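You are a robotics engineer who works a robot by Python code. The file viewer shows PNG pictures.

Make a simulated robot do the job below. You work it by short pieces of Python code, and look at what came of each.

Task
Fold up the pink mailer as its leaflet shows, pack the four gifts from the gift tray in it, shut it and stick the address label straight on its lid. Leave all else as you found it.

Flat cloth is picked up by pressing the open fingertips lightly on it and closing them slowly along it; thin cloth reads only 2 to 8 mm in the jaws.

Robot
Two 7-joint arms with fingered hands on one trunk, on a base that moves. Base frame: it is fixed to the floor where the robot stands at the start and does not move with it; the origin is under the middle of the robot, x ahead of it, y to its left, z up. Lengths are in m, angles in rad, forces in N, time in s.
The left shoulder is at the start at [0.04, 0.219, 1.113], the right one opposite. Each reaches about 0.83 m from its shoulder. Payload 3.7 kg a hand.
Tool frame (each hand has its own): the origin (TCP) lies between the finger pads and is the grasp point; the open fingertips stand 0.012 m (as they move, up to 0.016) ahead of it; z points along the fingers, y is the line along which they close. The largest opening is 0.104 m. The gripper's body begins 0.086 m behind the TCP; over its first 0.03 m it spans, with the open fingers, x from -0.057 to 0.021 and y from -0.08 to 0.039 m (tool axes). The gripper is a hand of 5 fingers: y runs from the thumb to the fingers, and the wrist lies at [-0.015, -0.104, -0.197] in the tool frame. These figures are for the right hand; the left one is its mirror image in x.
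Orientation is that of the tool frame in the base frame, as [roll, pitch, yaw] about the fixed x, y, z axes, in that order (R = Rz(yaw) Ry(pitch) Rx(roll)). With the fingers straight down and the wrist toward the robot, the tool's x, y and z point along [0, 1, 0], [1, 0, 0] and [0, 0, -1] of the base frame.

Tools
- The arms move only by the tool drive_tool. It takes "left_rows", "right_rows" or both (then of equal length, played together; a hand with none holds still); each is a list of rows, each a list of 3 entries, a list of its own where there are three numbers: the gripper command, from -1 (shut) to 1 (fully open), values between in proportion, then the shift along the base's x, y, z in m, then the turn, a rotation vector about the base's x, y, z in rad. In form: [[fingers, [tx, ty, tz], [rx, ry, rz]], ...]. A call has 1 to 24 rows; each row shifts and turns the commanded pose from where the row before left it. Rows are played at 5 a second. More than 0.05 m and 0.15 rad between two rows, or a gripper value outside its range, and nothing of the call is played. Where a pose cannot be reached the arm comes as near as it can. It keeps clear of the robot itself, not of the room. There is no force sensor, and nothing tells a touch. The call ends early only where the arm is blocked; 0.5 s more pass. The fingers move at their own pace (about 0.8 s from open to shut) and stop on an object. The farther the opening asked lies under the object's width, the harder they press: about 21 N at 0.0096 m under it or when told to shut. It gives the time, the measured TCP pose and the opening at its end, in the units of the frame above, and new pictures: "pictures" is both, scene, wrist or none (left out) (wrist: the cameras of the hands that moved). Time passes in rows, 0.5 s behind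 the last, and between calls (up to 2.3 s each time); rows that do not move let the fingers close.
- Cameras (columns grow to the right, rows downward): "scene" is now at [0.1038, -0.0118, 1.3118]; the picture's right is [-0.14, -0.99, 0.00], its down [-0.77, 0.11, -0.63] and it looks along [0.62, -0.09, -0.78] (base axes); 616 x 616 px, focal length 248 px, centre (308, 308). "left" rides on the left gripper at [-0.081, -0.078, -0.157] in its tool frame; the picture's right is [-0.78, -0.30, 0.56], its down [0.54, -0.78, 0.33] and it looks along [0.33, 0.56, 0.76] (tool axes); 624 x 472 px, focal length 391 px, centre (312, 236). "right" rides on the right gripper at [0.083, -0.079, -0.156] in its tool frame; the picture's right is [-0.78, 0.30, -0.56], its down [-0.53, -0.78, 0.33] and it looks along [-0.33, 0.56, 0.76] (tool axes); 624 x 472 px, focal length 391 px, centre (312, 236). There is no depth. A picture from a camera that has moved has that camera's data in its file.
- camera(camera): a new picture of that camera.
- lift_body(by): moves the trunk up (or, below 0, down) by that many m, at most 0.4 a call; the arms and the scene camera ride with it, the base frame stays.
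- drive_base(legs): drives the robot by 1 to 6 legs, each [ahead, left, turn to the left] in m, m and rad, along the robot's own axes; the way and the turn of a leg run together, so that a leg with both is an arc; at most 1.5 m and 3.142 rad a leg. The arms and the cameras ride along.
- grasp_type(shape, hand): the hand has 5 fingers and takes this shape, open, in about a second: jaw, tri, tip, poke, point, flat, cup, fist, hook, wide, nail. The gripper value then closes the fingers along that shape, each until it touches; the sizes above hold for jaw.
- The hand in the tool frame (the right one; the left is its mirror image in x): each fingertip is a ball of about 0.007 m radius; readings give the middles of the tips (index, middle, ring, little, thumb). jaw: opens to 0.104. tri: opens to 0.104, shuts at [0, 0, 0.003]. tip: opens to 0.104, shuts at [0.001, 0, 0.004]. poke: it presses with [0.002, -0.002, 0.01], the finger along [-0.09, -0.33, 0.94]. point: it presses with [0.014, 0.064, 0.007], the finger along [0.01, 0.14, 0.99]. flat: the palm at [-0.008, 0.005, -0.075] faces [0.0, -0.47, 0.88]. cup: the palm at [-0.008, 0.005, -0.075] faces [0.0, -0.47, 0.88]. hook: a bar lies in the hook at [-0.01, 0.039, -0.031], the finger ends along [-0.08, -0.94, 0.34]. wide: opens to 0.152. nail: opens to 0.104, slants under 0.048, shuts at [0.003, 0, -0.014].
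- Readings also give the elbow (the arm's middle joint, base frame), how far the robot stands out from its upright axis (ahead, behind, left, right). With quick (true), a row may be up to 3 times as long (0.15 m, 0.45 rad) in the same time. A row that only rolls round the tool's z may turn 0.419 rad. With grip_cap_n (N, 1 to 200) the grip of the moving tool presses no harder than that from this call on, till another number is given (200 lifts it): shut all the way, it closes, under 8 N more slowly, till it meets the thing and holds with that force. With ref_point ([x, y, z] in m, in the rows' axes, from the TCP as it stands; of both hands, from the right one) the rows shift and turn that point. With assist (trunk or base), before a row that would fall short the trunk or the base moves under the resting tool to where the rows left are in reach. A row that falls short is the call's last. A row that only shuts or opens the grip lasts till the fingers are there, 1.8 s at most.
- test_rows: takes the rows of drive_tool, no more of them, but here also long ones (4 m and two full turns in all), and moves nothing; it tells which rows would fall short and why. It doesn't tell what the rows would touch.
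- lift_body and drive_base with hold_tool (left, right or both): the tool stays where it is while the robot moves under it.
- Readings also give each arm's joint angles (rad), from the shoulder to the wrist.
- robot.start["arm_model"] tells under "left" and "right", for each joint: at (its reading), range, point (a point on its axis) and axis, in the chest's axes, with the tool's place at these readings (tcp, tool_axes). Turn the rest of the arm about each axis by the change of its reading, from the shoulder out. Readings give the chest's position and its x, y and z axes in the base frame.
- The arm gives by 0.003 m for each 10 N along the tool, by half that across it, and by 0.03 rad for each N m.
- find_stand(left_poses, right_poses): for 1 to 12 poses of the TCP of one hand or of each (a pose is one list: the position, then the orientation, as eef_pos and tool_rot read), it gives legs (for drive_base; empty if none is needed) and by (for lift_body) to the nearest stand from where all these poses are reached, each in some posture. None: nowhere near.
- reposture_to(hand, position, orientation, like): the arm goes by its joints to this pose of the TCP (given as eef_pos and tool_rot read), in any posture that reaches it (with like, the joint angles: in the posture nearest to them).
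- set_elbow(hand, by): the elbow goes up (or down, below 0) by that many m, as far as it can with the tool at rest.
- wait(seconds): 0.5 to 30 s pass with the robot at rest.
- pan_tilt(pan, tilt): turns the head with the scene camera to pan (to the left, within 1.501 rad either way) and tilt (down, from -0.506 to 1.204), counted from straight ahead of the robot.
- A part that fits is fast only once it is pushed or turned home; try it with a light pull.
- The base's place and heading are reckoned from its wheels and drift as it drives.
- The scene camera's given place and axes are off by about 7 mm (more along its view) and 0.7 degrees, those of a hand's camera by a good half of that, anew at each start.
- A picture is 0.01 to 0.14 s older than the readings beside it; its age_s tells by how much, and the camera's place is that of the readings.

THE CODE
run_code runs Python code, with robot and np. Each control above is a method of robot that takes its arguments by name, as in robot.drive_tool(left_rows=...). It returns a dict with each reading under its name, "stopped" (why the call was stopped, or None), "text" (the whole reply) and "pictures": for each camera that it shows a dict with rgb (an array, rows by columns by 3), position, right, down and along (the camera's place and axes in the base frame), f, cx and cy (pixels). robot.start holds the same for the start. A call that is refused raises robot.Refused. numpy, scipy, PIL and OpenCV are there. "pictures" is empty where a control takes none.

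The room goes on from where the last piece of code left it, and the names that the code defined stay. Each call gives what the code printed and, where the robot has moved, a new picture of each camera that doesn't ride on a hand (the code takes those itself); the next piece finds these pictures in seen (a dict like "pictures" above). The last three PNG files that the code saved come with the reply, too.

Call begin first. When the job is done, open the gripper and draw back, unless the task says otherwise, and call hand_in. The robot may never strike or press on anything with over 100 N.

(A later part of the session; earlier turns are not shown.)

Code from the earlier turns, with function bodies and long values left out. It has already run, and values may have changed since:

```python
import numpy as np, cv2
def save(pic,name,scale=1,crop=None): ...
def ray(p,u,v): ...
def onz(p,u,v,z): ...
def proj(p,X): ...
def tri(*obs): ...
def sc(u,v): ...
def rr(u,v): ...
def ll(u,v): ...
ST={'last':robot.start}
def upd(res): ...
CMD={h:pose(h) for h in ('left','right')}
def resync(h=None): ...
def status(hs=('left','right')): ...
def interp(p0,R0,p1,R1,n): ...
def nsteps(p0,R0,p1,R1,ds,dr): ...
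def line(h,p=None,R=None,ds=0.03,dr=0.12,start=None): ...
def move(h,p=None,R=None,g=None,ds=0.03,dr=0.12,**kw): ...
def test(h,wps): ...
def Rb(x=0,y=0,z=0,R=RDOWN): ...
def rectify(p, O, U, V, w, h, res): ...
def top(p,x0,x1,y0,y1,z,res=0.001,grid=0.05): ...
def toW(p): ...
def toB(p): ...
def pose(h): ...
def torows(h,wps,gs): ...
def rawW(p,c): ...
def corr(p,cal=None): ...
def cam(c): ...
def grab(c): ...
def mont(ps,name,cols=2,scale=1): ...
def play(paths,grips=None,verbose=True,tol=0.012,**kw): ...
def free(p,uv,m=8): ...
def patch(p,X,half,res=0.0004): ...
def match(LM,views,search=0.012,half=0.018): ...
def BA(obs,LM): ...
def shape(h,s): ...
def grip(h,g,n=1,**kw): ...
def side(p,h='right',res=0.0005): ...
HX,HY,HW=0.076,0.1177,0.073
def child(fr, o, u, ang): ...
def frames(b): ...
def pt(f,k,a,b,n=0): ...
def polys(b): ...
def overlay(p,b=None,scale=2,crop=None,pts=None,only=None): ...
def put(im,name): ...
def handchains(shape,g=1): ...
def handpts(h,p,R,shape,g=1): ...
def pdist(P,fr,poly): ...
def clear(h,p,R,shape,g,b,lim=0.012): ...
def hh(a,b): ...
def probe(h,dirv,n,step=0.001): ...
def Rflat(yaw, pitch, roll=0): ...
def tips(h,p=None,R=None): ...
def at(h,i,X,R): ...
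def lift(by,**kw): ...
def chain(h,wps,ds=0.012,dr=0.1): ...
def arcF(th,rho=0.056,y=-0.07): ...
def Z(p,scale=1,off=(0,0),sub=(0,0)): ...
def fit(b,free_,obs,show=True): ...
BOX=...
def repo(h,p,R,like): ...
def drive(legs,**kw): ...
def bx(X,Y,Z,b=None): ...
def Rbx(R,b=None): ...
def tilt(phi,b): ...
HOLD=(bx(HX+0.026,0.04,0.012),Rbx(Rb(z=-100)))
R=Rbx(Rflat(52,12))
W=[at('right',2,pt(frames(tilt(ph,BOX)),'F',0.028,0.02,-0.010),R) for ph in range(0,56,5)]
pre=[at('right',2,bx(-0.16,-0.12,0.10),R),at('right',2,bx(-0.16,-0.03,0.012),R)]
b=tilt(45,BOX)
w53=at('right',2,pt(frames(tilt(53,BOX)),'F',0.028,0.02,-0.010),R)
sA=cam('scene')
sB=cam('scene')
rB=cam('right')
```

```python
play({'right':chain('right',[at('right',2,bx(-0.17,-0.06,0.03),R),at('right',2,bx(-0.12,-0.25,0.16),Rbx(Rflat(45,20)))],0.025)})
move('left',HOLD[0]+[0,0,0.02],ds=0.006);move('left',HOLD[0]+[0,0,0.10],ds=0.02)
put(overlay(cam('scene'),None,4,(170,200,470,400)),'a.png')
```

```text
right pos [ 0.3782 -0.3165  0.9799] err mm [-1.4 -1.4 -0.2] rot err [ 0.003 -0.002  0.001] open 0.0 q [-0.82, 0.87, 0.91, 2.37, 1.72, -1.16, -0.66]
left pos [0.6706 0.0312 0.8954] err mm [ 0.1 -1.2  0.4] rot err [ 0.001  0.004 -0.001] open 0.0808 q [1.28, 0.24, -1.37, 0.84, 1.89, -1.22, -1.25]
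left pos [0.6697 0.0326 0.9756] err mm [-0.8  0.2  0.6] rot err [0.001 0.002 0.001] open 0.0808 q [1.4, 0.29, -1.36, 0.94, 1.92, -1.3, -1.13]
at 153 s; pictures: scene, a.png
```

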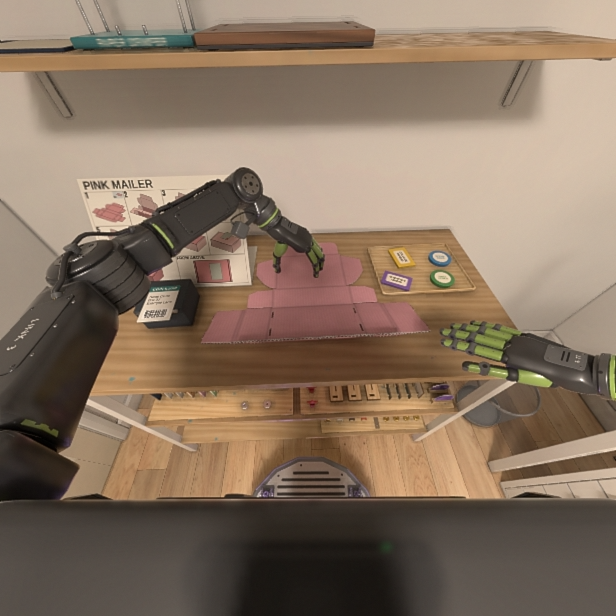

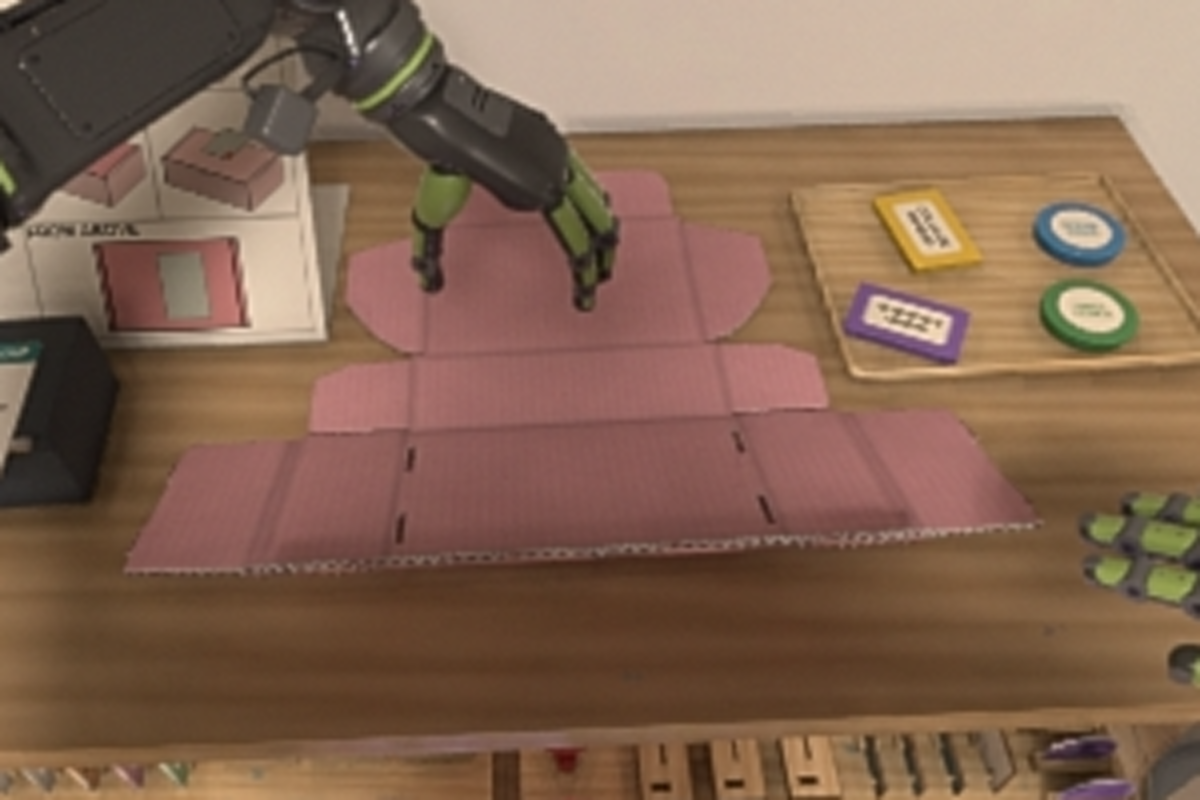

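```python
HOLD=(bx(0.008,0.015,0.012),Rbx(Rb(z=-90)))
move('left',HOLD[0]+[0,0,0.08],HOLD[1]);move('left',HOLD[0]+[0,0,0.004],ds=0.008);move('left',HOLD[0]+[0,0,-0.005],ds=0.003)
s1=cam('scene');r1=cam('right');l1=cam('left')
b=dict(BOX,B=20)
put(overlay(s1,b,4,(170,200,470,400)),'a.png');mont([overlay(l1,b,1),overlay(r1,b,1)],'b.png')
```

```text
left pos [5.772e-01 4.000e-04 9.541e-01] err mm [-0.7 -2.  -0.9] rot err [ 0.004 -0.004  0.006] open 0.0808 q [1.37, 0.49, -1.48, 1.57, 1.7, -0.99, -0.54]
left pos [0.5768 0.0016 0.878 ] err mm [-1.2 -0.8 -1. ] rot err [ 0.003 -0.003  0.004] open 0.0808 q [1.24, 0.47, -1.53, 1.48, 1.65, -0.89, -0.64]
left pos [5.782e-01 5.000e-04 8.734e-01] err mm [ 0.2 -1.9  3.4] rot err [-0.008 -0.008  0.003] open 0.0804 q [1.22, 0.46, -1.52, 1.47, 1.65, -0.88, -0.66]
at 157 s; pictures: scene, a.png, b.png
```

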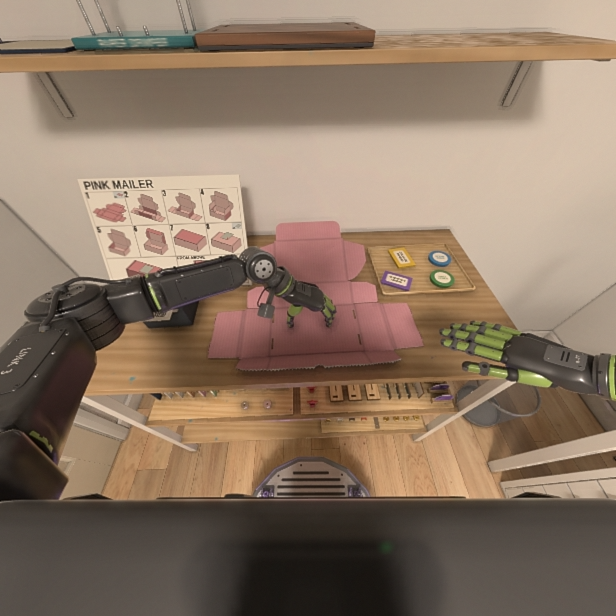

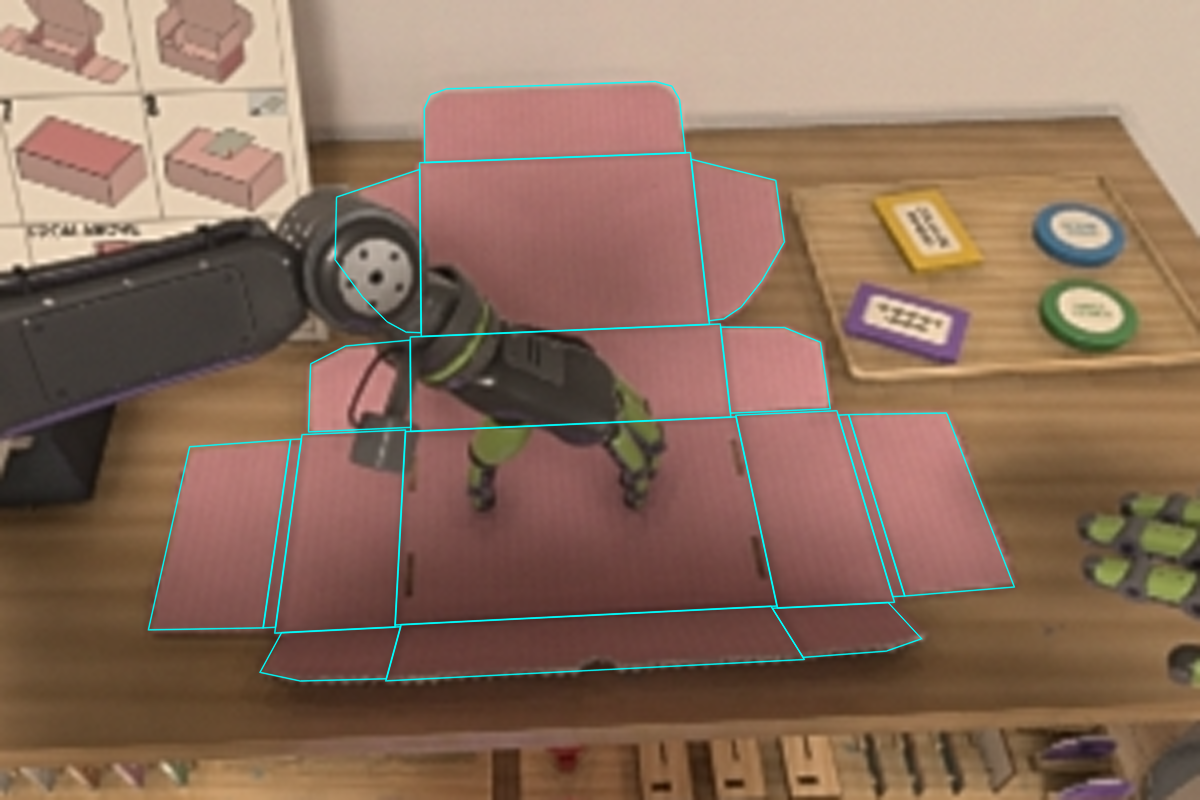

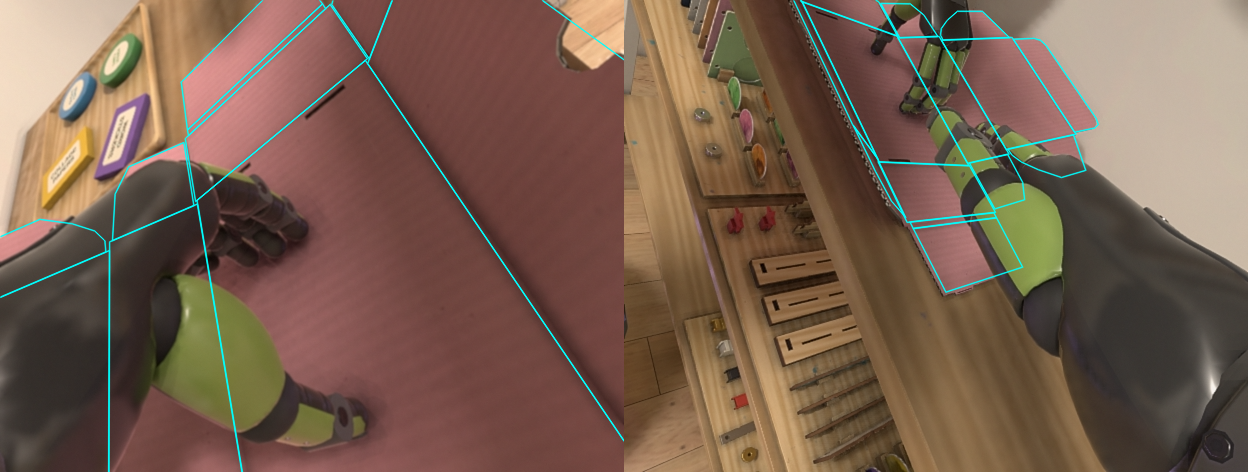

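```python
TH=0.0025
def touch(h,R,b,k,a,c,side=-1,ref=2,use=(0,1,2,3,4),gap=0.0):
    O,U,V,N=frames(b)[k];T=R.apply(np.array(ST['last'][h+'_fingertips']))
    p=O+a*U+c*V-T[ref];n=((T+p-O)@N)[list(use)]
    if side<0: p=p+N*(-TH-0.007-gap-n.max())
    else: p=p+N*(0.007+gap-n.min())
    return (p,R)
BOX['B']=20
R=Rbx(Rflat(45,12))
pre=[at('right',2,bx(-0.16,-0.10,0.08),R),at('right',2,bx(-0.15,-0.005,0.03),R)]
W=[touch('right',R,dict(BOX,F=a),'F',0.052,0.0) for a in range(40,121,8)]
test('right',pre+W)
for a,w in list(zip(range(40,121,8),W))[::5]:
    b=dict(BOX,F=a);print(a,np.round(w[0],3),clear('right',*w,'flat',1,b),clear('left',*HOLD,'jaw',.6,b,0.03),hh(('right',*w,'flat'),('left',*HOLD,'jaw',.6)))
```

```text
right hand would fall short: row 1, 2 (row 1: joint 4 at its end (1 is at the shoulder); short by 0.104 m and 0.07 rad; another posture of the arm reaches the last pose; with assist the robot looks for a place from which the rows are in reach)
right fingertips at the last pose, as now bent (base frame): [[0.583, -0.252, 0.913], [0.607, -0.256, 0.91], [0.62, -0.277, 0.912], [0.624, -0.31, 0.917], [0.533, -0.273, 0.92]]
40 [ 0.367 -0.061  0.832] {'F': np.float64(11.4)} {'base': np.float64(1.0), 'B': np.float64(27.6)} 115.7
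80 [ 0.396 -0.059  0.857] {'F': np.float64(4.4)} {'base': np.float64(1.0), 'B': np.float64(27.6)} 85.5
120 [ 0.433 -0.057  0.858] {'F': np.float64(-1.6)} {'base': np.float64(1.0), 'B': np.float64(27.6)} 49.4
at 157 s; pictures: scene
```

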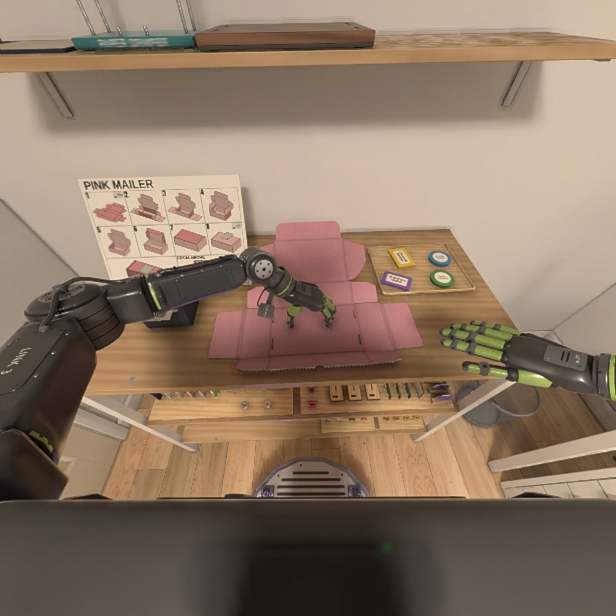

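```python
_hc=handchains
def handchains(shape,g=1):
    ch=_hc(shape,g)
    if shape=='flat':
        for i,q in enumerate([[0.0124,0.0974,-0.0244],[-0.0108,0.106,-0.0189],[-0.0327,0.0972,-0.0243],[-0.0555,0.0729,-0.0326]]): ch[-4+i][-1]=tuple(q)+(.007,)
    return ch
_clear=clear
def clear(*a,**k): return {n:float(v) for n,v in _clear(*a,**k).items()}
pre=[at('right',2,bx(-0.16,-0.18,0.05),Rbx(Rflat(60,12))),at('right',2,bx(-0.155,-0.05,0.02),Rbx(Rflat(54,12)))]
W=[touch('right',Rbx(Rflat(np.interp(a,[40,120],[52,45]),12)),dict(BOX,F=a),'F',0.052,0.0) for a in range(40,121,8)]
r_=test('right',pre+W)
if 'every row' in r_['text']:
    play({'right':chain('right',pre,0.025,0.12)})
    play({'right':chain('right',W,0.008)});status(('left',))
    b=dict(BOX,F=120);s1=cam('scene');l1=cam('left')
    play({'right':chain('right',W[::-1][:7],0.012)});status(('left',))
    s2=cam('scene');l2=cam('left')
    mont([overlay(s1,b,2,(160,220,470,420)),overlay(l1,b,1),overlay(s2,dict(BOX,F=90),2,(160,220,470,420)),overlay(l2,dict(BOX,F=90),1)],'a.png')
```

```text
every row is in reach
right fingertips at the last pose, as now bent (base frame): [[0.583, -0.252, 0.913], [0.607, -0.256, 0.91], [0.62, -0.278, 0.912], [0.624, -0.31, 0.917], [0.533, -0.273, 0.92]]
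right pos [ 0.3458 -0.123   0.8274] err mm [-0.2  1.1 -0.5] rot err [ 0.002 -0.     0.004] open 0.0 q [-0.64, 0.48, -0.03, 2.35, 1.07, -0.88, -0.89]
right pos [ 0.4322 -0.0567  0.8577] err mm [-0.4  0.4  0. ] rot err [ 0.003 -0.008  0.006] open 0.0 q [-0.3, 0.23, -0.24, 2.32, 0.62, -1.07, -0.52]
left pos [0.5787 0.0021 0.8739] err mm [ 0.7 -0.3  3.9] rot err [-0.015 -0.005  0.005] open 0.0815 q [1.22, 0.46, -1.52, 1.47, 1.66, -0.88, -0.66]
right pos [ 0.3912 -0.067   0.8515] err mm [ 0.5 -1.7 -2.2] rot err [ 0.004 -0.002 -0.002] open 0.0 q [-0.43, 0.32, -0.22, 2.38, 0.7, -1.0, -0.58]
left pos [5.793e-01 6.000e-04 8.748e-01] err mm [ 1.3 -1.8  4.8] rot err [-0.01  -0.004  0.001] open 0.0841 q [1.22, 0.46, -1.52, 1.47, 1.66, -0.88, -0.67]
at 167 s; pictures: scene, a.png
```

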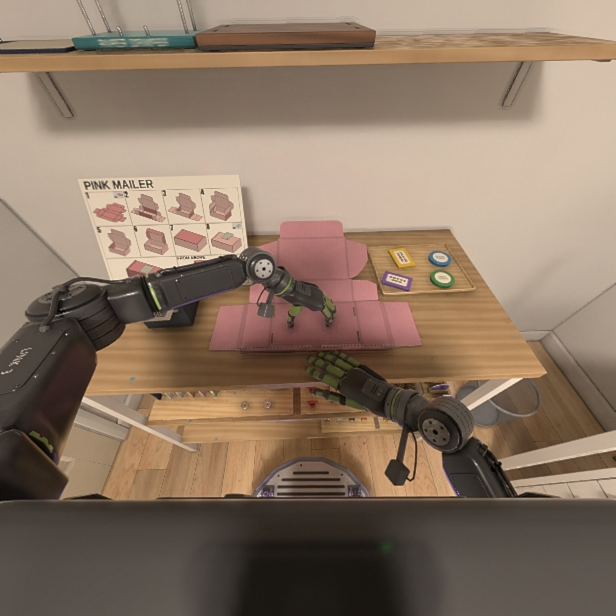

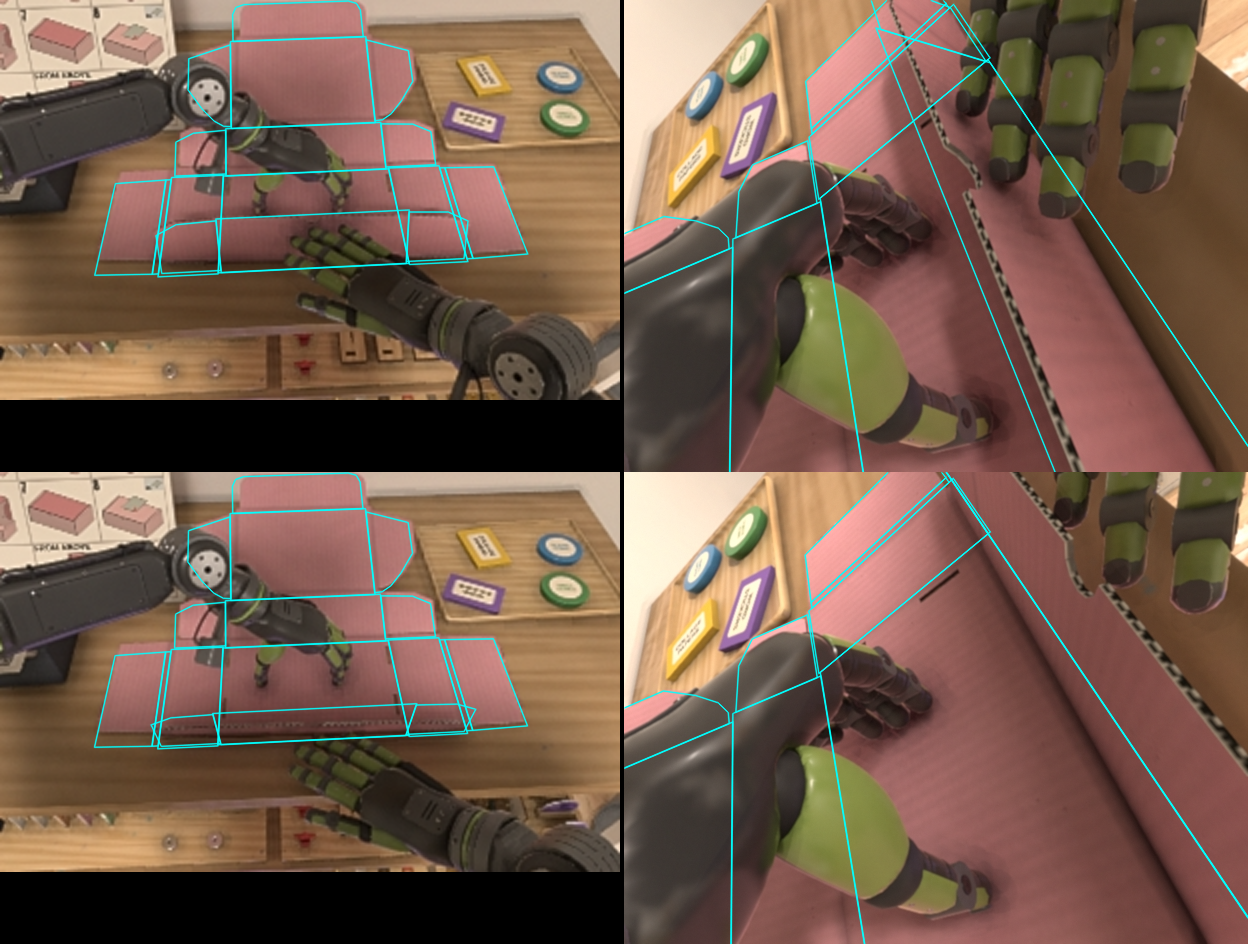

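```python
play({'right':chain('right',[pre[1]],0.02)})
s2=cam('scene');l2=cam('left');r2=cam('right')
put(overlay(s2,None,5,(195,270,435,380)),'a.png');mont([overlay(l2,None,1),overlay(r2,None,1)],'b.png')
```

```text
right pos [ 0.3449 -0.125   0.8256] err mm [-1.1 -0.9 -2.3] rot err [ 0.008 -0.001  0.003] open 0.0 q [-0.65, 0.57, -0.07, 2.34, 1.08, -0.79, -0.84]
at 169 s; pictures: scene, a.png, b.png
```

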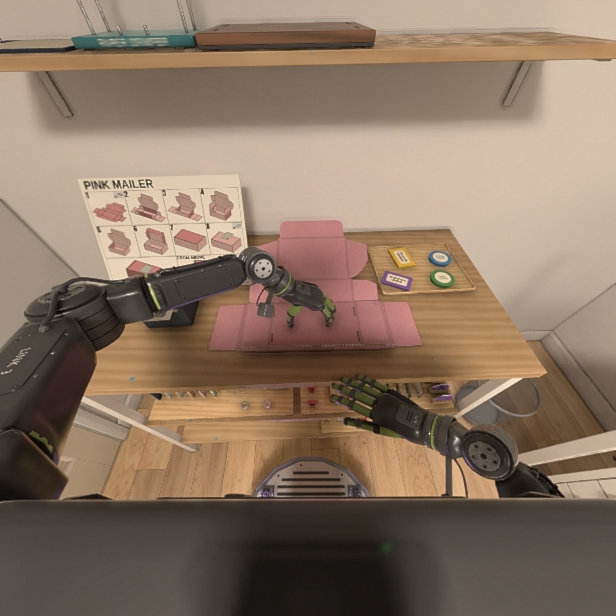

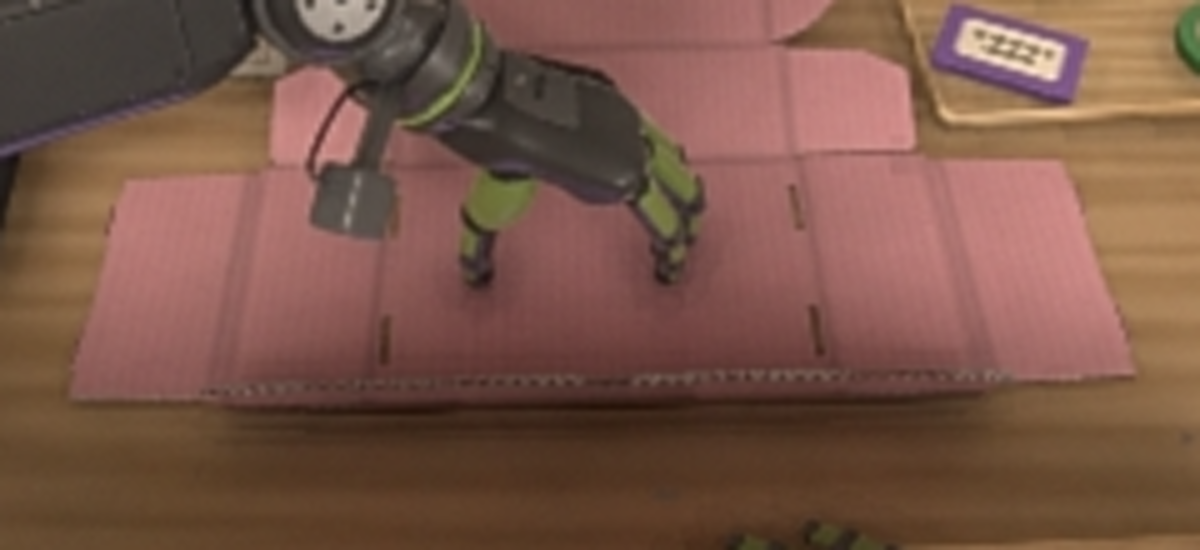

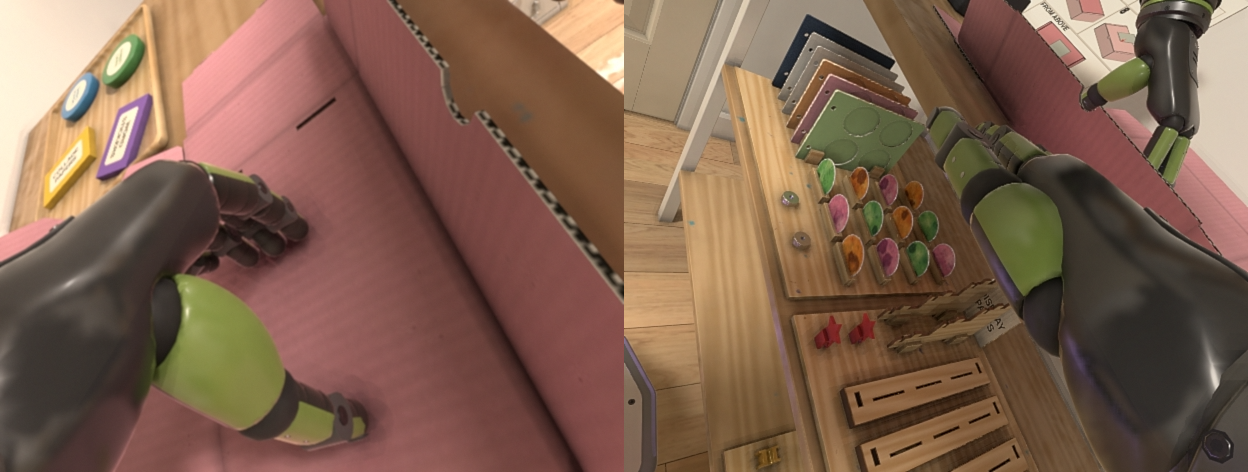

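```python
z=Z(s2,5,(195,270));zl=Z(l2)
BOX=fit(dict(BOX,F=75),['x','y','yaw','F'],[z('IL',.07,.071,71,399),z('IL',.07,-.071,125,181),z('IR',.07,.071,1061,160),z('IR',.07,-.071,1135,374),z('base',-.04,.1113,385,340),z('base',-.04,-.1113,816,330),z('base',.04,-.1113,796,207),zl('F',HW,.0105,441,70),zl('F',HW,-.0105,476,115),zl('base',-.04,-.1113,316,114)])
mont([overlay(l2,BOX,1),overlay(r2,BOX,1),overlay(l1,dict(BOX,F=105),1)],'b.png')
```

```text
{'x': 0.5816, 'y': -0.0102, 'yaw': 0.5, 'F': 67.6} res [2.4 1.3 1.4 2.3 1.2 1.5 1.3 0.9 2.  0.9]
at 169 s; pictures: b.png
```

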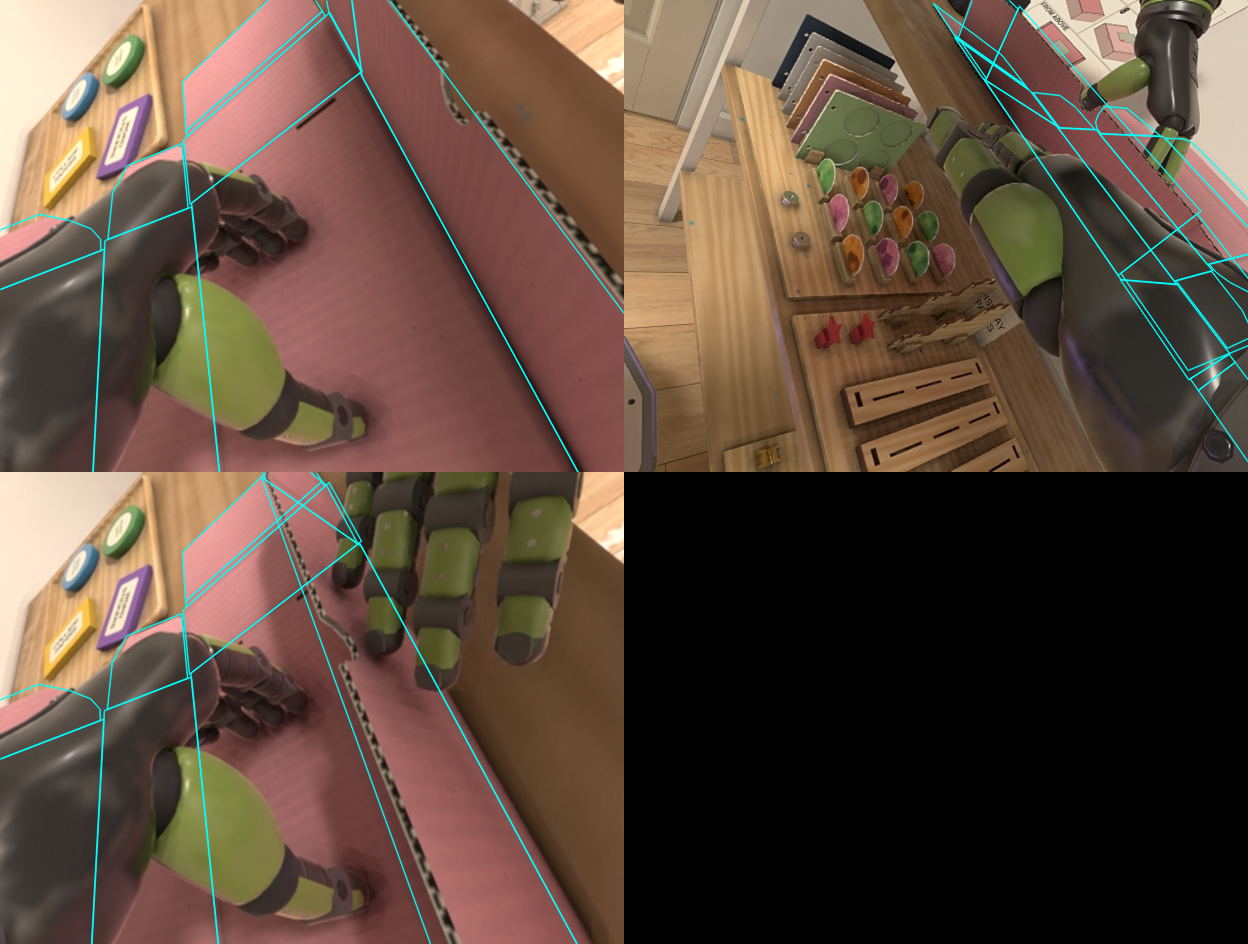

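```python
move('left',HOLD[0]+[0,0,0.008],ds=0.005)
HOLD=(bx(0.012,0.01,0.012),Rbx(Rb(z=-90)))
move('left',HOLD[0]+[0,0,0.008],HOLD[1]);move('left',HOLD[0]+[0,0,-0.009],ds=0.004);print(ST['last']['left_fingertips'])
W=[touch('right',Rbx(Rflat(np.interp(a,[60,120],[50,42]),14)),dict(BOX,F=a),'F',np.interp(a,[60,126],[0.056,0.060]),-0.008,use=(1,2,3)) for a in range(62,127,8)]
for a,w in list(zip(range(62,127,8),W))[::4]:
    b=dict(BOX,F=a);print(a,np.round(w[0],3),clear('right',*w,'flat',1,b),clear('left',*HOLD,'jaw',.6,b,0.03),hh(('right',*w,'flat'),('left',*HOLD,'jaw',.6)))
play({'right':chain('right',W,0.008)});status(('left',))
b=dict(BOX,F=126);s1=cam('scene');l1=cam('left')
play({'right':chain('right',W[::-1][:7],0.012)});status(('left',))
s2=cam('scene');l2=cam('left')
mont([overlay(s1,b,2,(160,220,470,420)),overlay(l1,b,1),overlay(s2,dict(BOX,F=90),2,(160,220,470,420)),overlay(l2,dict(BOX,F=90),1)],'a.png')
```

```text
left pos [0.5785 0.0013 0.8821] err mm [ 0.5 -1.1 -0.9] rot err [0.    0.003 0.002] open 0.0823 q [1.26, 0.46, -1.54, 1.48, 1.67, -0.88, -0.64]
left pos [ 0.5948 -0.0015  0.8828] err mm [ 1.3 -1.3 -0.2] rot err [0.003 0.006 0.003] open 0.0824 q [1.25, 0.42, -1.51, 1.37, 1.74, -0.94, -0.77]
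left pos [ 0.5935 -0.0025  0.8742] err mm [-0.1 -2.4  8.2] rot err [-0.013 -0.004  0.006] open 0.081 q [1.23, 0.41, -1.51, 1.36, 1.73, -0.92, -0.78]
[[-0.0065, 0.0493, 0.0043], [0.0109, 0.0485, 0.0032], [0.0276, 0.0498, -0.0002], [0.0429, 0.0502, -0.0157], [-0.0005, -0.0498, 0.0026]]
62 [ 0.388 -0.048  0.854] {'F': 2.7} {'base': 1.0, 'B': 25.0} 102.1
94 [ 0.416 -0.041  0.868] {'F': 1.7} {'base': 1.0, 'B': 25.0} 73.0
126 [ 0.447 -0.036  0.864] {'F': 1.3} {'base': 1.0, 'F': 28.5, 'B': 25.0} 42.3
right pos [ 0.4444 -0.036   0.8635] err mm [-2.7 -0.2 -0.5] rot err [-0.004 -0.009  0.013] open 0.0 q [-0.2, 0.25, -0.4, 2.31, 0.37, -1.08, -0.24]
left pos [ 5.943e-01 -6.000e-04  8.742e-01] err mm [ 0.8 -0.4  8.2] rot err [-0.015 -0.006  0.008] open 0.0827 q [1.23, 0.41, -1.51, 1.36, 1.73, -0.92, -0.79]
right pos [ 0.4024 -0.0446  0.8629] err mm [ 0.3 -0.2 -0.9] rot err [-0.     0.    -0.002] open 0.0 q [-0.3, 0.35, -0.4, 2.4, 0.45, -1.04, -0.28]
left pos [ 5.945e-01 -6.000e-04  8.743e-01] err mm [ 1.  -0.5  8.3] rot err [-0.014 -0.005  0.005] open 0.0838 q [1.23, 0.41, -1.5, 1.36, 1.73, -0.92, -0.79]
at 180 s; pictures: scene, a.png
```

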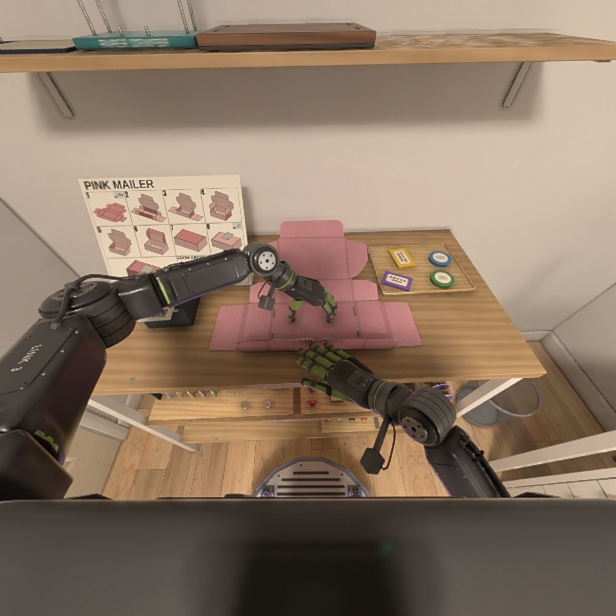

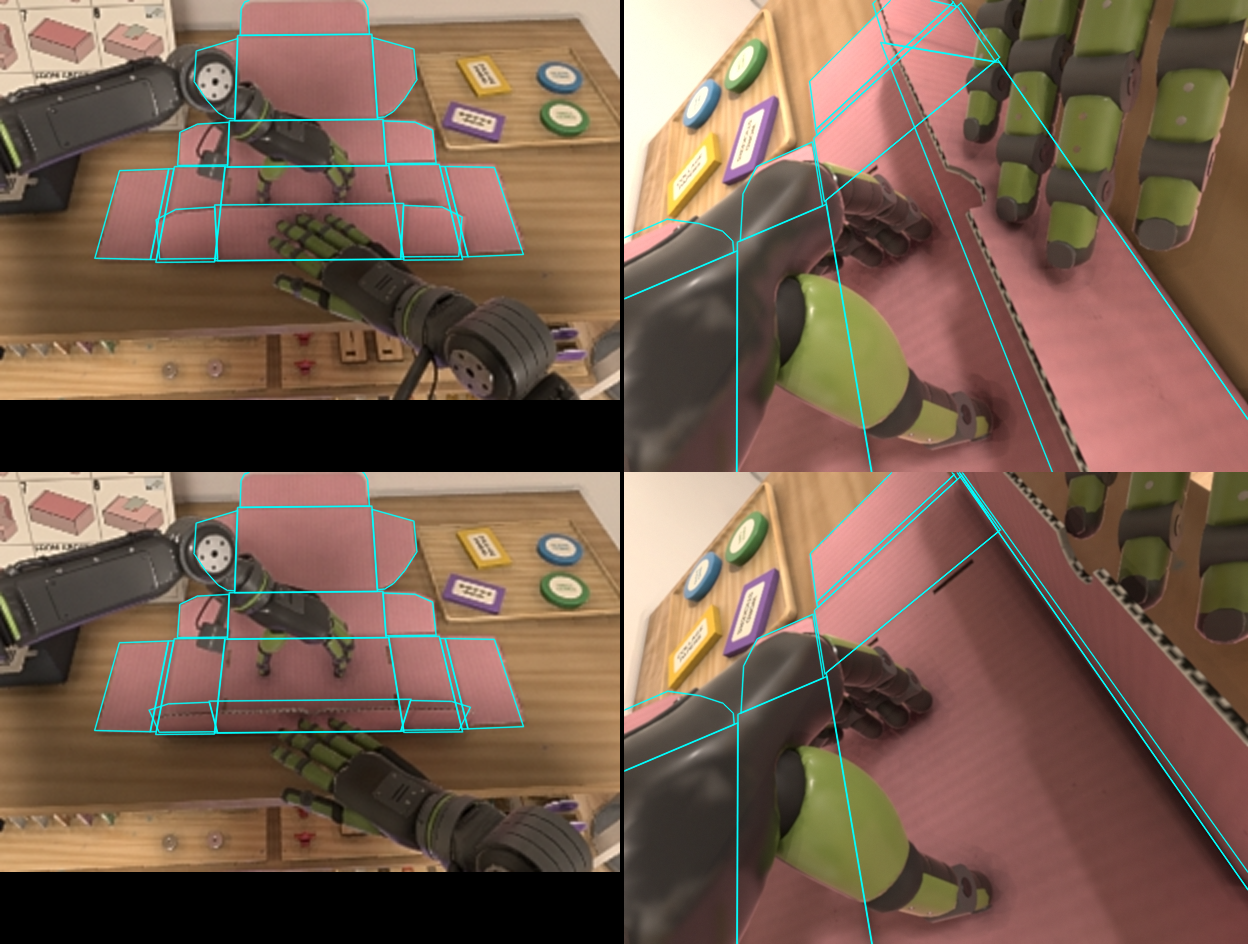

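```python
put(overlay(l2,None,3,(360,0,624,300)),'a.png')
for th in (78,82,86):
    print(th,np.round(proj(l2,np.array([pt(frames(dict(BOX,F=th)),'F',HW,v) for v in(.0105,-.0105,-.05)])),1).tolist())
for th in (118,122,126):
    print(th,np.round(proj(l1,np.array([pt(frames(dict(BOX,F=th)),'F',HW,v) for v in(.0105,-.0105,-.05)])),1).tolist())
```

```text
78 [[442.4, 52.0], [479.1, 92.7], [576.4, 200.8]]
82 [[426.5, 61.5], [461.1, 102.9], [552.4, 212.2]]
86 [[411.3, 71.7], [443.7, 113.7], [529.0, 224.1]]
118 [[322.8, 161.8], [342.0, 205.6], [389.8, 314.5]]
122 [[317.1, 172.4], [335.3, 216.0], [380.1, 323.5]]
126 [[312.4, 182.5], [329.7, 225.8], [372.1, 331.8]]
at 180 s; pictures: a.png
```

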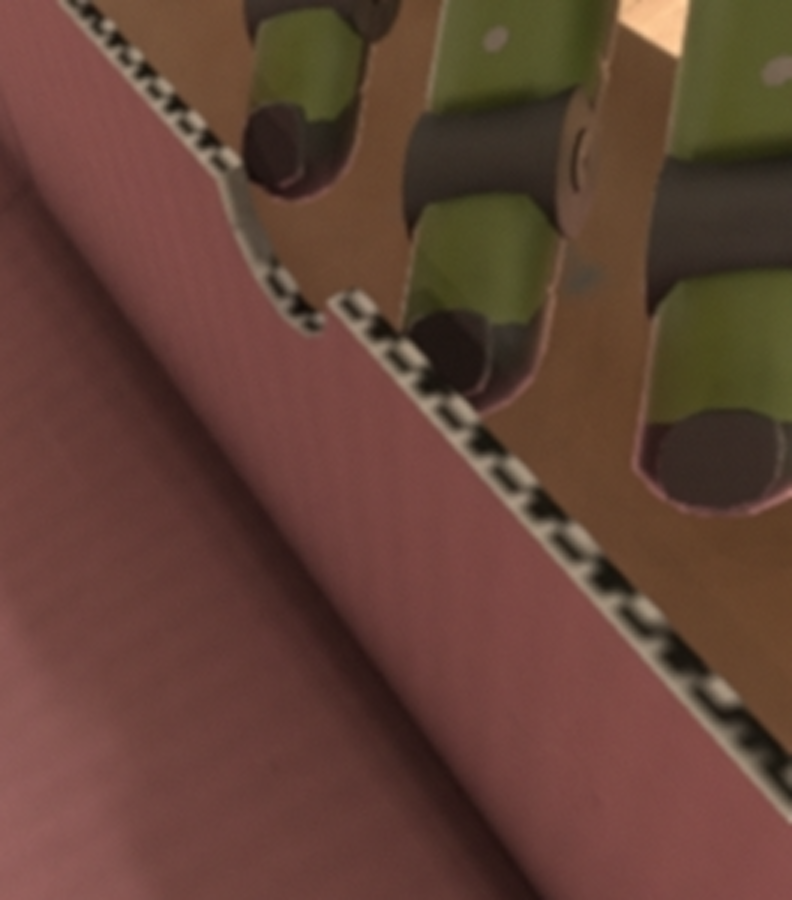

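```python
TH=0.002
W=[touch('right',Rbx(Rflat(np.interp(a,[60,120],[50,42]),np.interp(a,[80,130],[14,22]))),dict(BOX,F=a),'F',0.060,-0.008,use=(1,2,3)) for a in list(range(80,137,8))]
play({'right':chain('right',W,0.008)});status(('left',))
l1=cam('left')
play({'right':chain('right',W[::-1],0.012)})
l2=cam('left')
mont([overlay(l1,dict(BOX,F=131),1.5,(250,0,624,330)),overlay(l2,dict(BOX,F=90),1.5,(250,0,624,330))],'a.png')
```

```text
right pos [ 0.4511 -0.0405  0.87  ] err mm [-0.8  0.2 -0.9] rot err [ 0.002 -0.01   0.008] open 0.0 q [-0.07, 0.22, -0.43, 2.31, 0.34, -1.33, -0.16]
left pos [ 5.943e-01 -4.000e-04  8.744e-01] err mm [ 0.7 -0.2  8.4] rot err [-0.014 -0.005  0.007] open 0.083 q [1.23, 0.41, -1.5, 1.36, 1.73, -0.92, -0.79]
right pos [ 0.4042 -0.0452  0.8655] err mm [ 0.2 -0.5 -2.3] rot err [ 0.004 -0.001  0.003] open 0.0 q [-0.3, 0.35, -0.39, 2.41, 0.46, -1.05, -0.27]
at 184 s; pictures: scene, a.png
```

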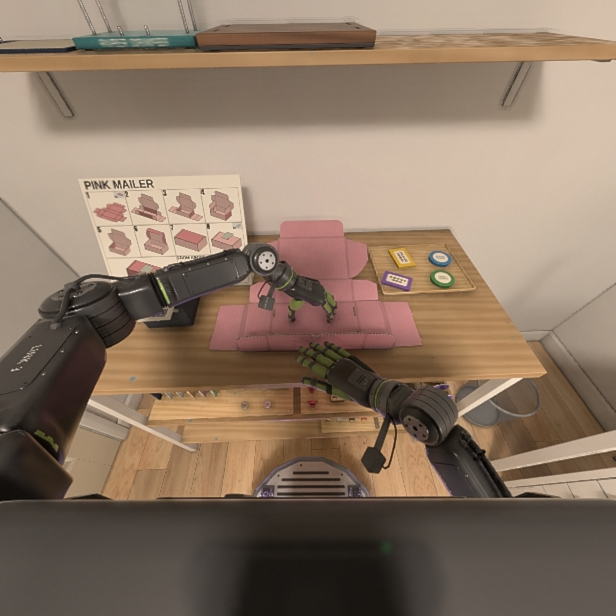

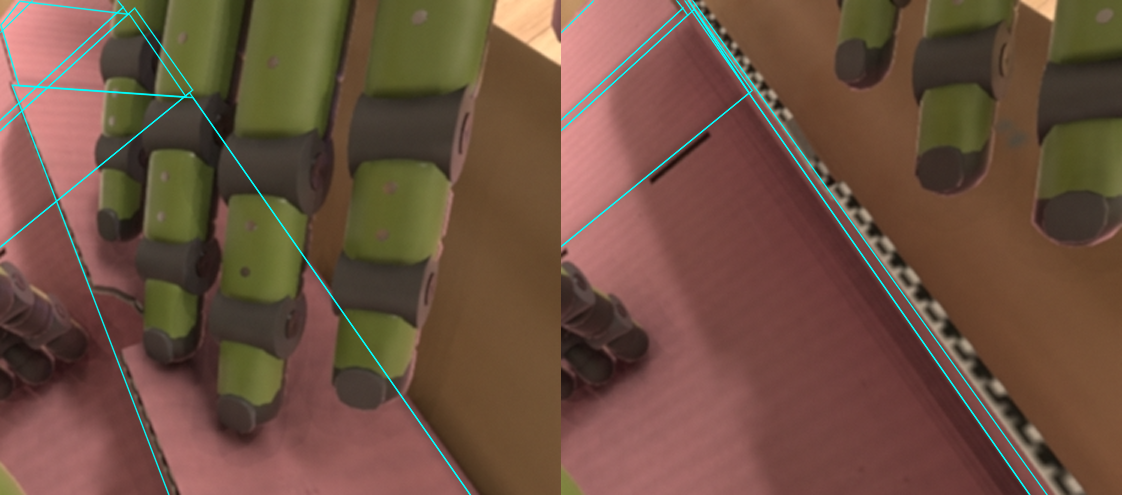

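```python
BOX['F']=88
play({'right':chain('right',[at('right',2,bx(-0.16,-0.06,0.03),Rbx(Rflat(54,12))),at('right',2,bx(-0.16,-0.20,0.06),Rbx(Rflat(60,12))),at('right',2,bx(-0.08,-0.30,0.14),Rbx(Rflat(55,15)))],0.025)})
move('left',HOLD[0]+[0,0,0.004],ds=0.005)
Rp=Rb(z=-93.5)
move('left',[0.53,-0.012,0.879],Rp,ds=0.015)
move('left',[0.505-HX+0.012,-0.012,0.879],Rp,ds=0.008)
move('left',CMD['left'][0]+[0.05,0,0],Rb(z=-90),ds=0.012)
move('left',CMD['left'][0]+[0,0,-0.007],ds=0.004)
s2=cam('scene');l2=cam('left')
b=dict(BOX,x=0.505)
put(overlay(s2,b,4,(170,230,470,420)),'a.png');put(overlay(l2,b,1),'b.png')
```

```text
right pos [ 0.4277 -0.3637  0.9503] err mm [ 0.  -1.9 -2.3] rot err [ 0.006 -0.004  0.001] open 0.0 q [-0.79, 1.08, 0.73, 1.99, 2.02, -1.05, -1.11]
left pos [ 0.593  -0.0037  0.8787] err mm [-0.5 -3.5 -0.3] rot err [0.001 0.004 0.003] open 0.0852 q [1.24, 0.42, -1.5, 1.38, 1.72, -0.94, -0.77]
left pos [ 0.5312 -0.0112  0.8777] err mm [ 1.2  0.8 -1.3] rot err [0.002 0.003 0.   ] open 0.0842 q [1.24, 0.48, -1.56, 1.63, 1.63, -0.89, -0.62]
left pos [ 0.44   -0.0122  0.8794] err mm [-1.  -0.2  0.4] rot err [0.002 0.004 0.   ] open 0.0842 q [1.23, 0.58, -1.64, 1.98, 1.37, -0.82, -0.27]
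left pos [ 0.4891 -0.0126  0.879 ] err mm [-1.9 -0.6  0. ] rot err [-0.003  0.004  0.005] open 0.0842 q [1.23, 0.55, -1.6, 1.82, 1.46, -0.83, -0.37]
left pos [ 0.4913 -0.0132  0.874 ] err mm [ 0.3 -1.2  2. ] rot err [-0.009 -0.002  0.004] open 0.0839 q [1.23, 0.55, -1.62, 1.81, 1.46, -0.8, -0.38]
at 197 s; pictures: scene, a.png, b.png
```

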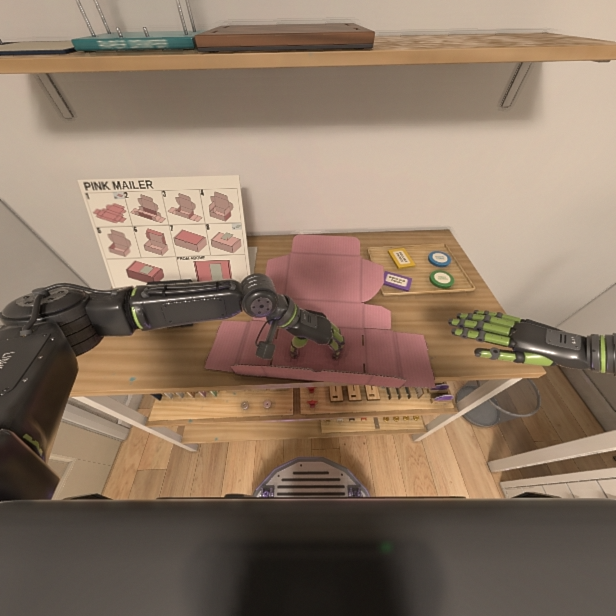

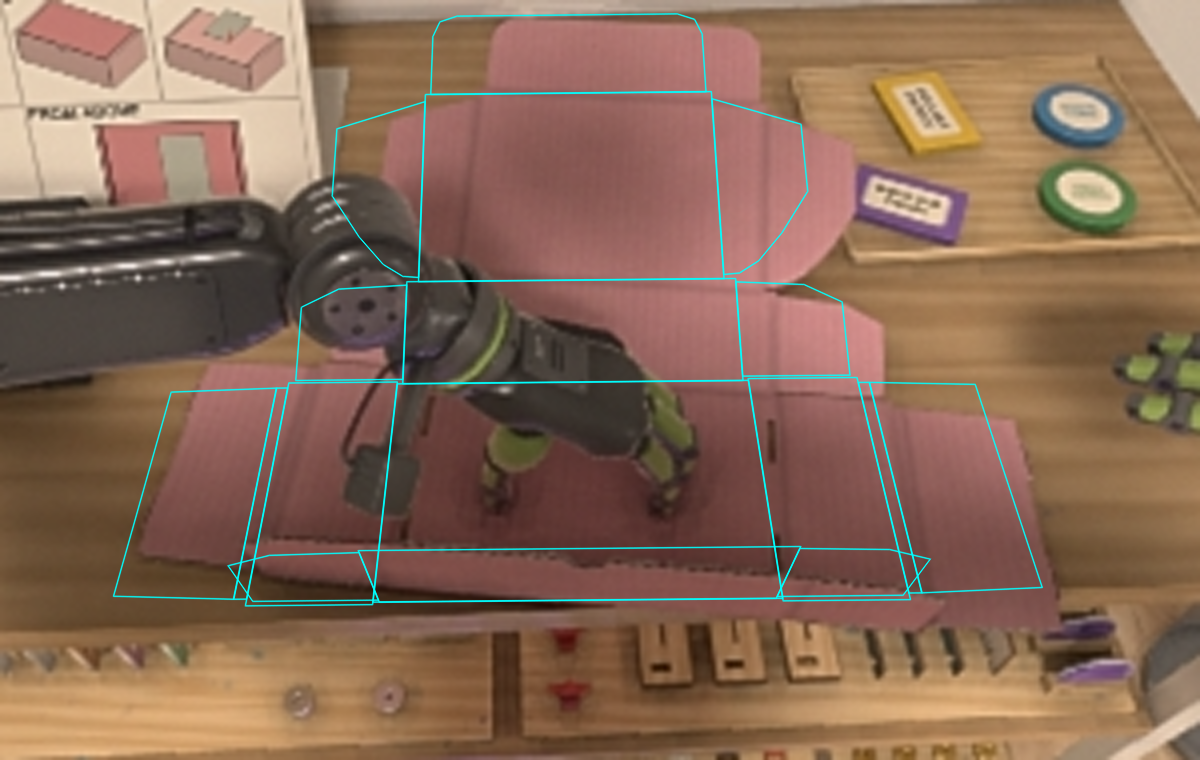

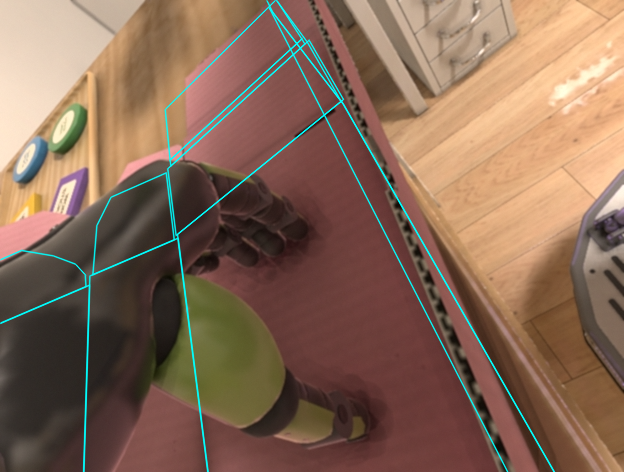

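```python
z=Z(s2,4,(170,230))
BOX=fit(dict(BOX,x=0.505,yaw=-6),['x','y','yaw'],[z('IL',.07,.071,139,553),z('IL',.07,-.071,209,364),z('IR',.07,.071,1014,421),z('IR',.07,-.071,1059,628),z('base',.04,-.1113,772,441)])
put(overlay(s2,BOX,3,(170,230,470,420)),'a.png')
def tabclear(h,p,R,shape,g=1):
    P,r=handpts(h,p,R,shape,g);m=P[:,0]+r>0.4243-0.0412*P[:,1]
    return round(float((P[m,2]-r[m]).min()-0.861)*1000,1) if m.any() else 99
def wrist(h,p,R): return p+R.apply([-0.015 if h=='right' else 0.015,-0.104,-0.197])
def shoulder(h):
    r=ST['last'];A=np.array(r['chest axes']);return toW(np.array(r['chest position'])+A.T@[0.0373,0.219*(1 if h=='left' else -1),0])
def reach(h,p,R): return round(float(np.linalg.norm(wrist(h,p,R)-shoulder(h))),3)
# stage A: fingers under right dust flap
def wA(B,yaw=78):
    b=dict(BOX,B=B);R=Rbx(Rflat(yaw,np.interp(B,[20,75],[12,14]),-np.interp(B,[14,75],[8,55])))
    return touch('right',R,b,'lid',np.interp(B,[20,75],[0.092,0.075]),-0.112,ref=1,use=(0,1,2,3))
for B in (14,20,30,45,60,75):
    w=wA(B);print(B,np.round(w[0],3),clear('right',*w,'flat',1,dict(BOX,B=B),0.02),tabclear('right',*w,'flat'),reach('right',*w),np.round(tips('right',*w)[[1,4]],3).tolist())
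```

```text
{'x': 0.5049, 'y': -0.0225, 'yaw': -5.1} res [0.8 0.8 1.  1.3 0.2]
14 [ 0.706 -0.244  0.835] {'lid': 6.1, 'DR': -8.9} 20.3 0.592 [[0.734, -0.155, 0.889], [0.668, -0.195, 0.891]]
20 [ 0.708 -0.246  0.851] {'lid': 6.5, 'DR': -9.3} 33.5 0.58 [[0.73, -0.155, 0.905], [0.665, -0.196, 0.903]]
30 [ 0.705 -0.248  0.878] {'lid': 7.2, 'DR': -9.2} 52.8 0.555 [[0.718, -0.154, 0.93], [0.655, -0.197, 0.922]]
45 [ 0.694 -0.249  0.914] {'lid': 8.4, 'DR': -8.9} 77.4 0.515 [[0.694, -0.152, 0.962], [0.635, -0.198, 0.945]]
60 [ 0.676 -0.249  0.946] {'lid': 9.7, 'DR': -8.9} 94.7 0.474 [[0.663, -0.149, 0.986], [0.61, -0.199, 0.962]]
75 [ 0.653 -0.247  0.971] {'lid': 11.1, 'DR': -8.7} 101.2 0.433 [[0.629, -0.146, 1.001], [0.583, -0.2, 0.971]]
at 197 s; pictures: a.png
```

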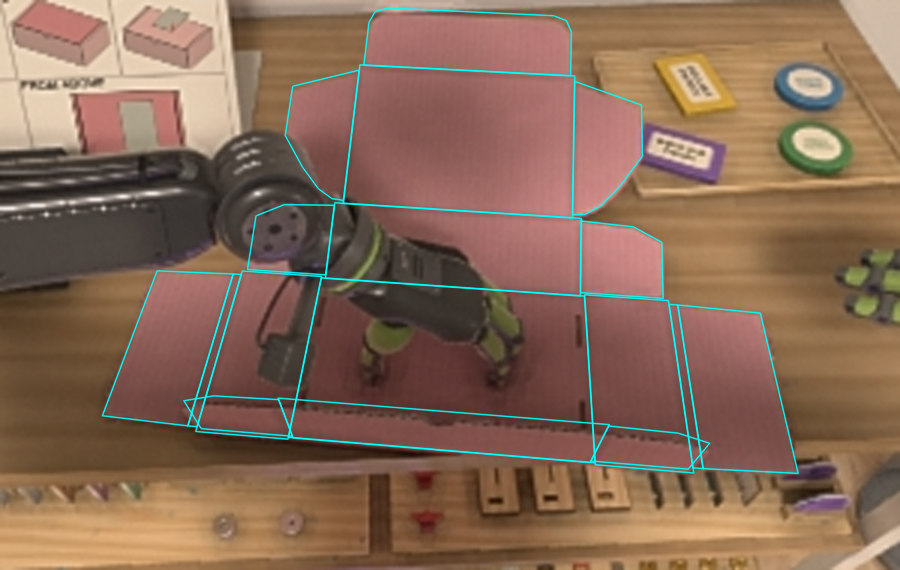

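```python
shape('right','jaw')
move('right',[0.62,-0.42,1.04],Rb(z=10,y=-15));g1=cam('right')
move('right',[0.72,-0.55,1.02],Rb(z=5,y=-15));g2=cam('right')
put(overlay(g1,None,2.5,(0,0,440,400)),'a.png');put(overlay(g2,None,2.5,(0,0,440,400)),'b.png')
```

```text
jaw 0.0975 [[0.0064, 0.0617, 0.0017], [-0.0103, 0.0631, 0.003], [-0.028, 0.0641, -0.0007], [-0.045, 0.0613, -0.0225], [0.0095, -0.0509, 0.0048]] [ 0.4278 -0.3625  0.95  ]
right pos [ 0.6215 -0.4207  1.0391] err mm [ 1.5 -0.7 -0.9] rot err [ 0.006 -0.003  0.007] open 0.1016 q [-0.76, 1.68, 0.65, 1.81, 1.43, -0.54, 0.25]
right pos [ 0.7216 -0.5524  1.0187] err mm [ 1.6 -2.4 -1.3] rot err [ 0.005 -0.003  0.002] open 0.1016 q [-1.17, 2.07, 0.68, 0.97, 2.72, -0.46, -0.83]
at 202 s; pictures: scene, a.png, b.png
```

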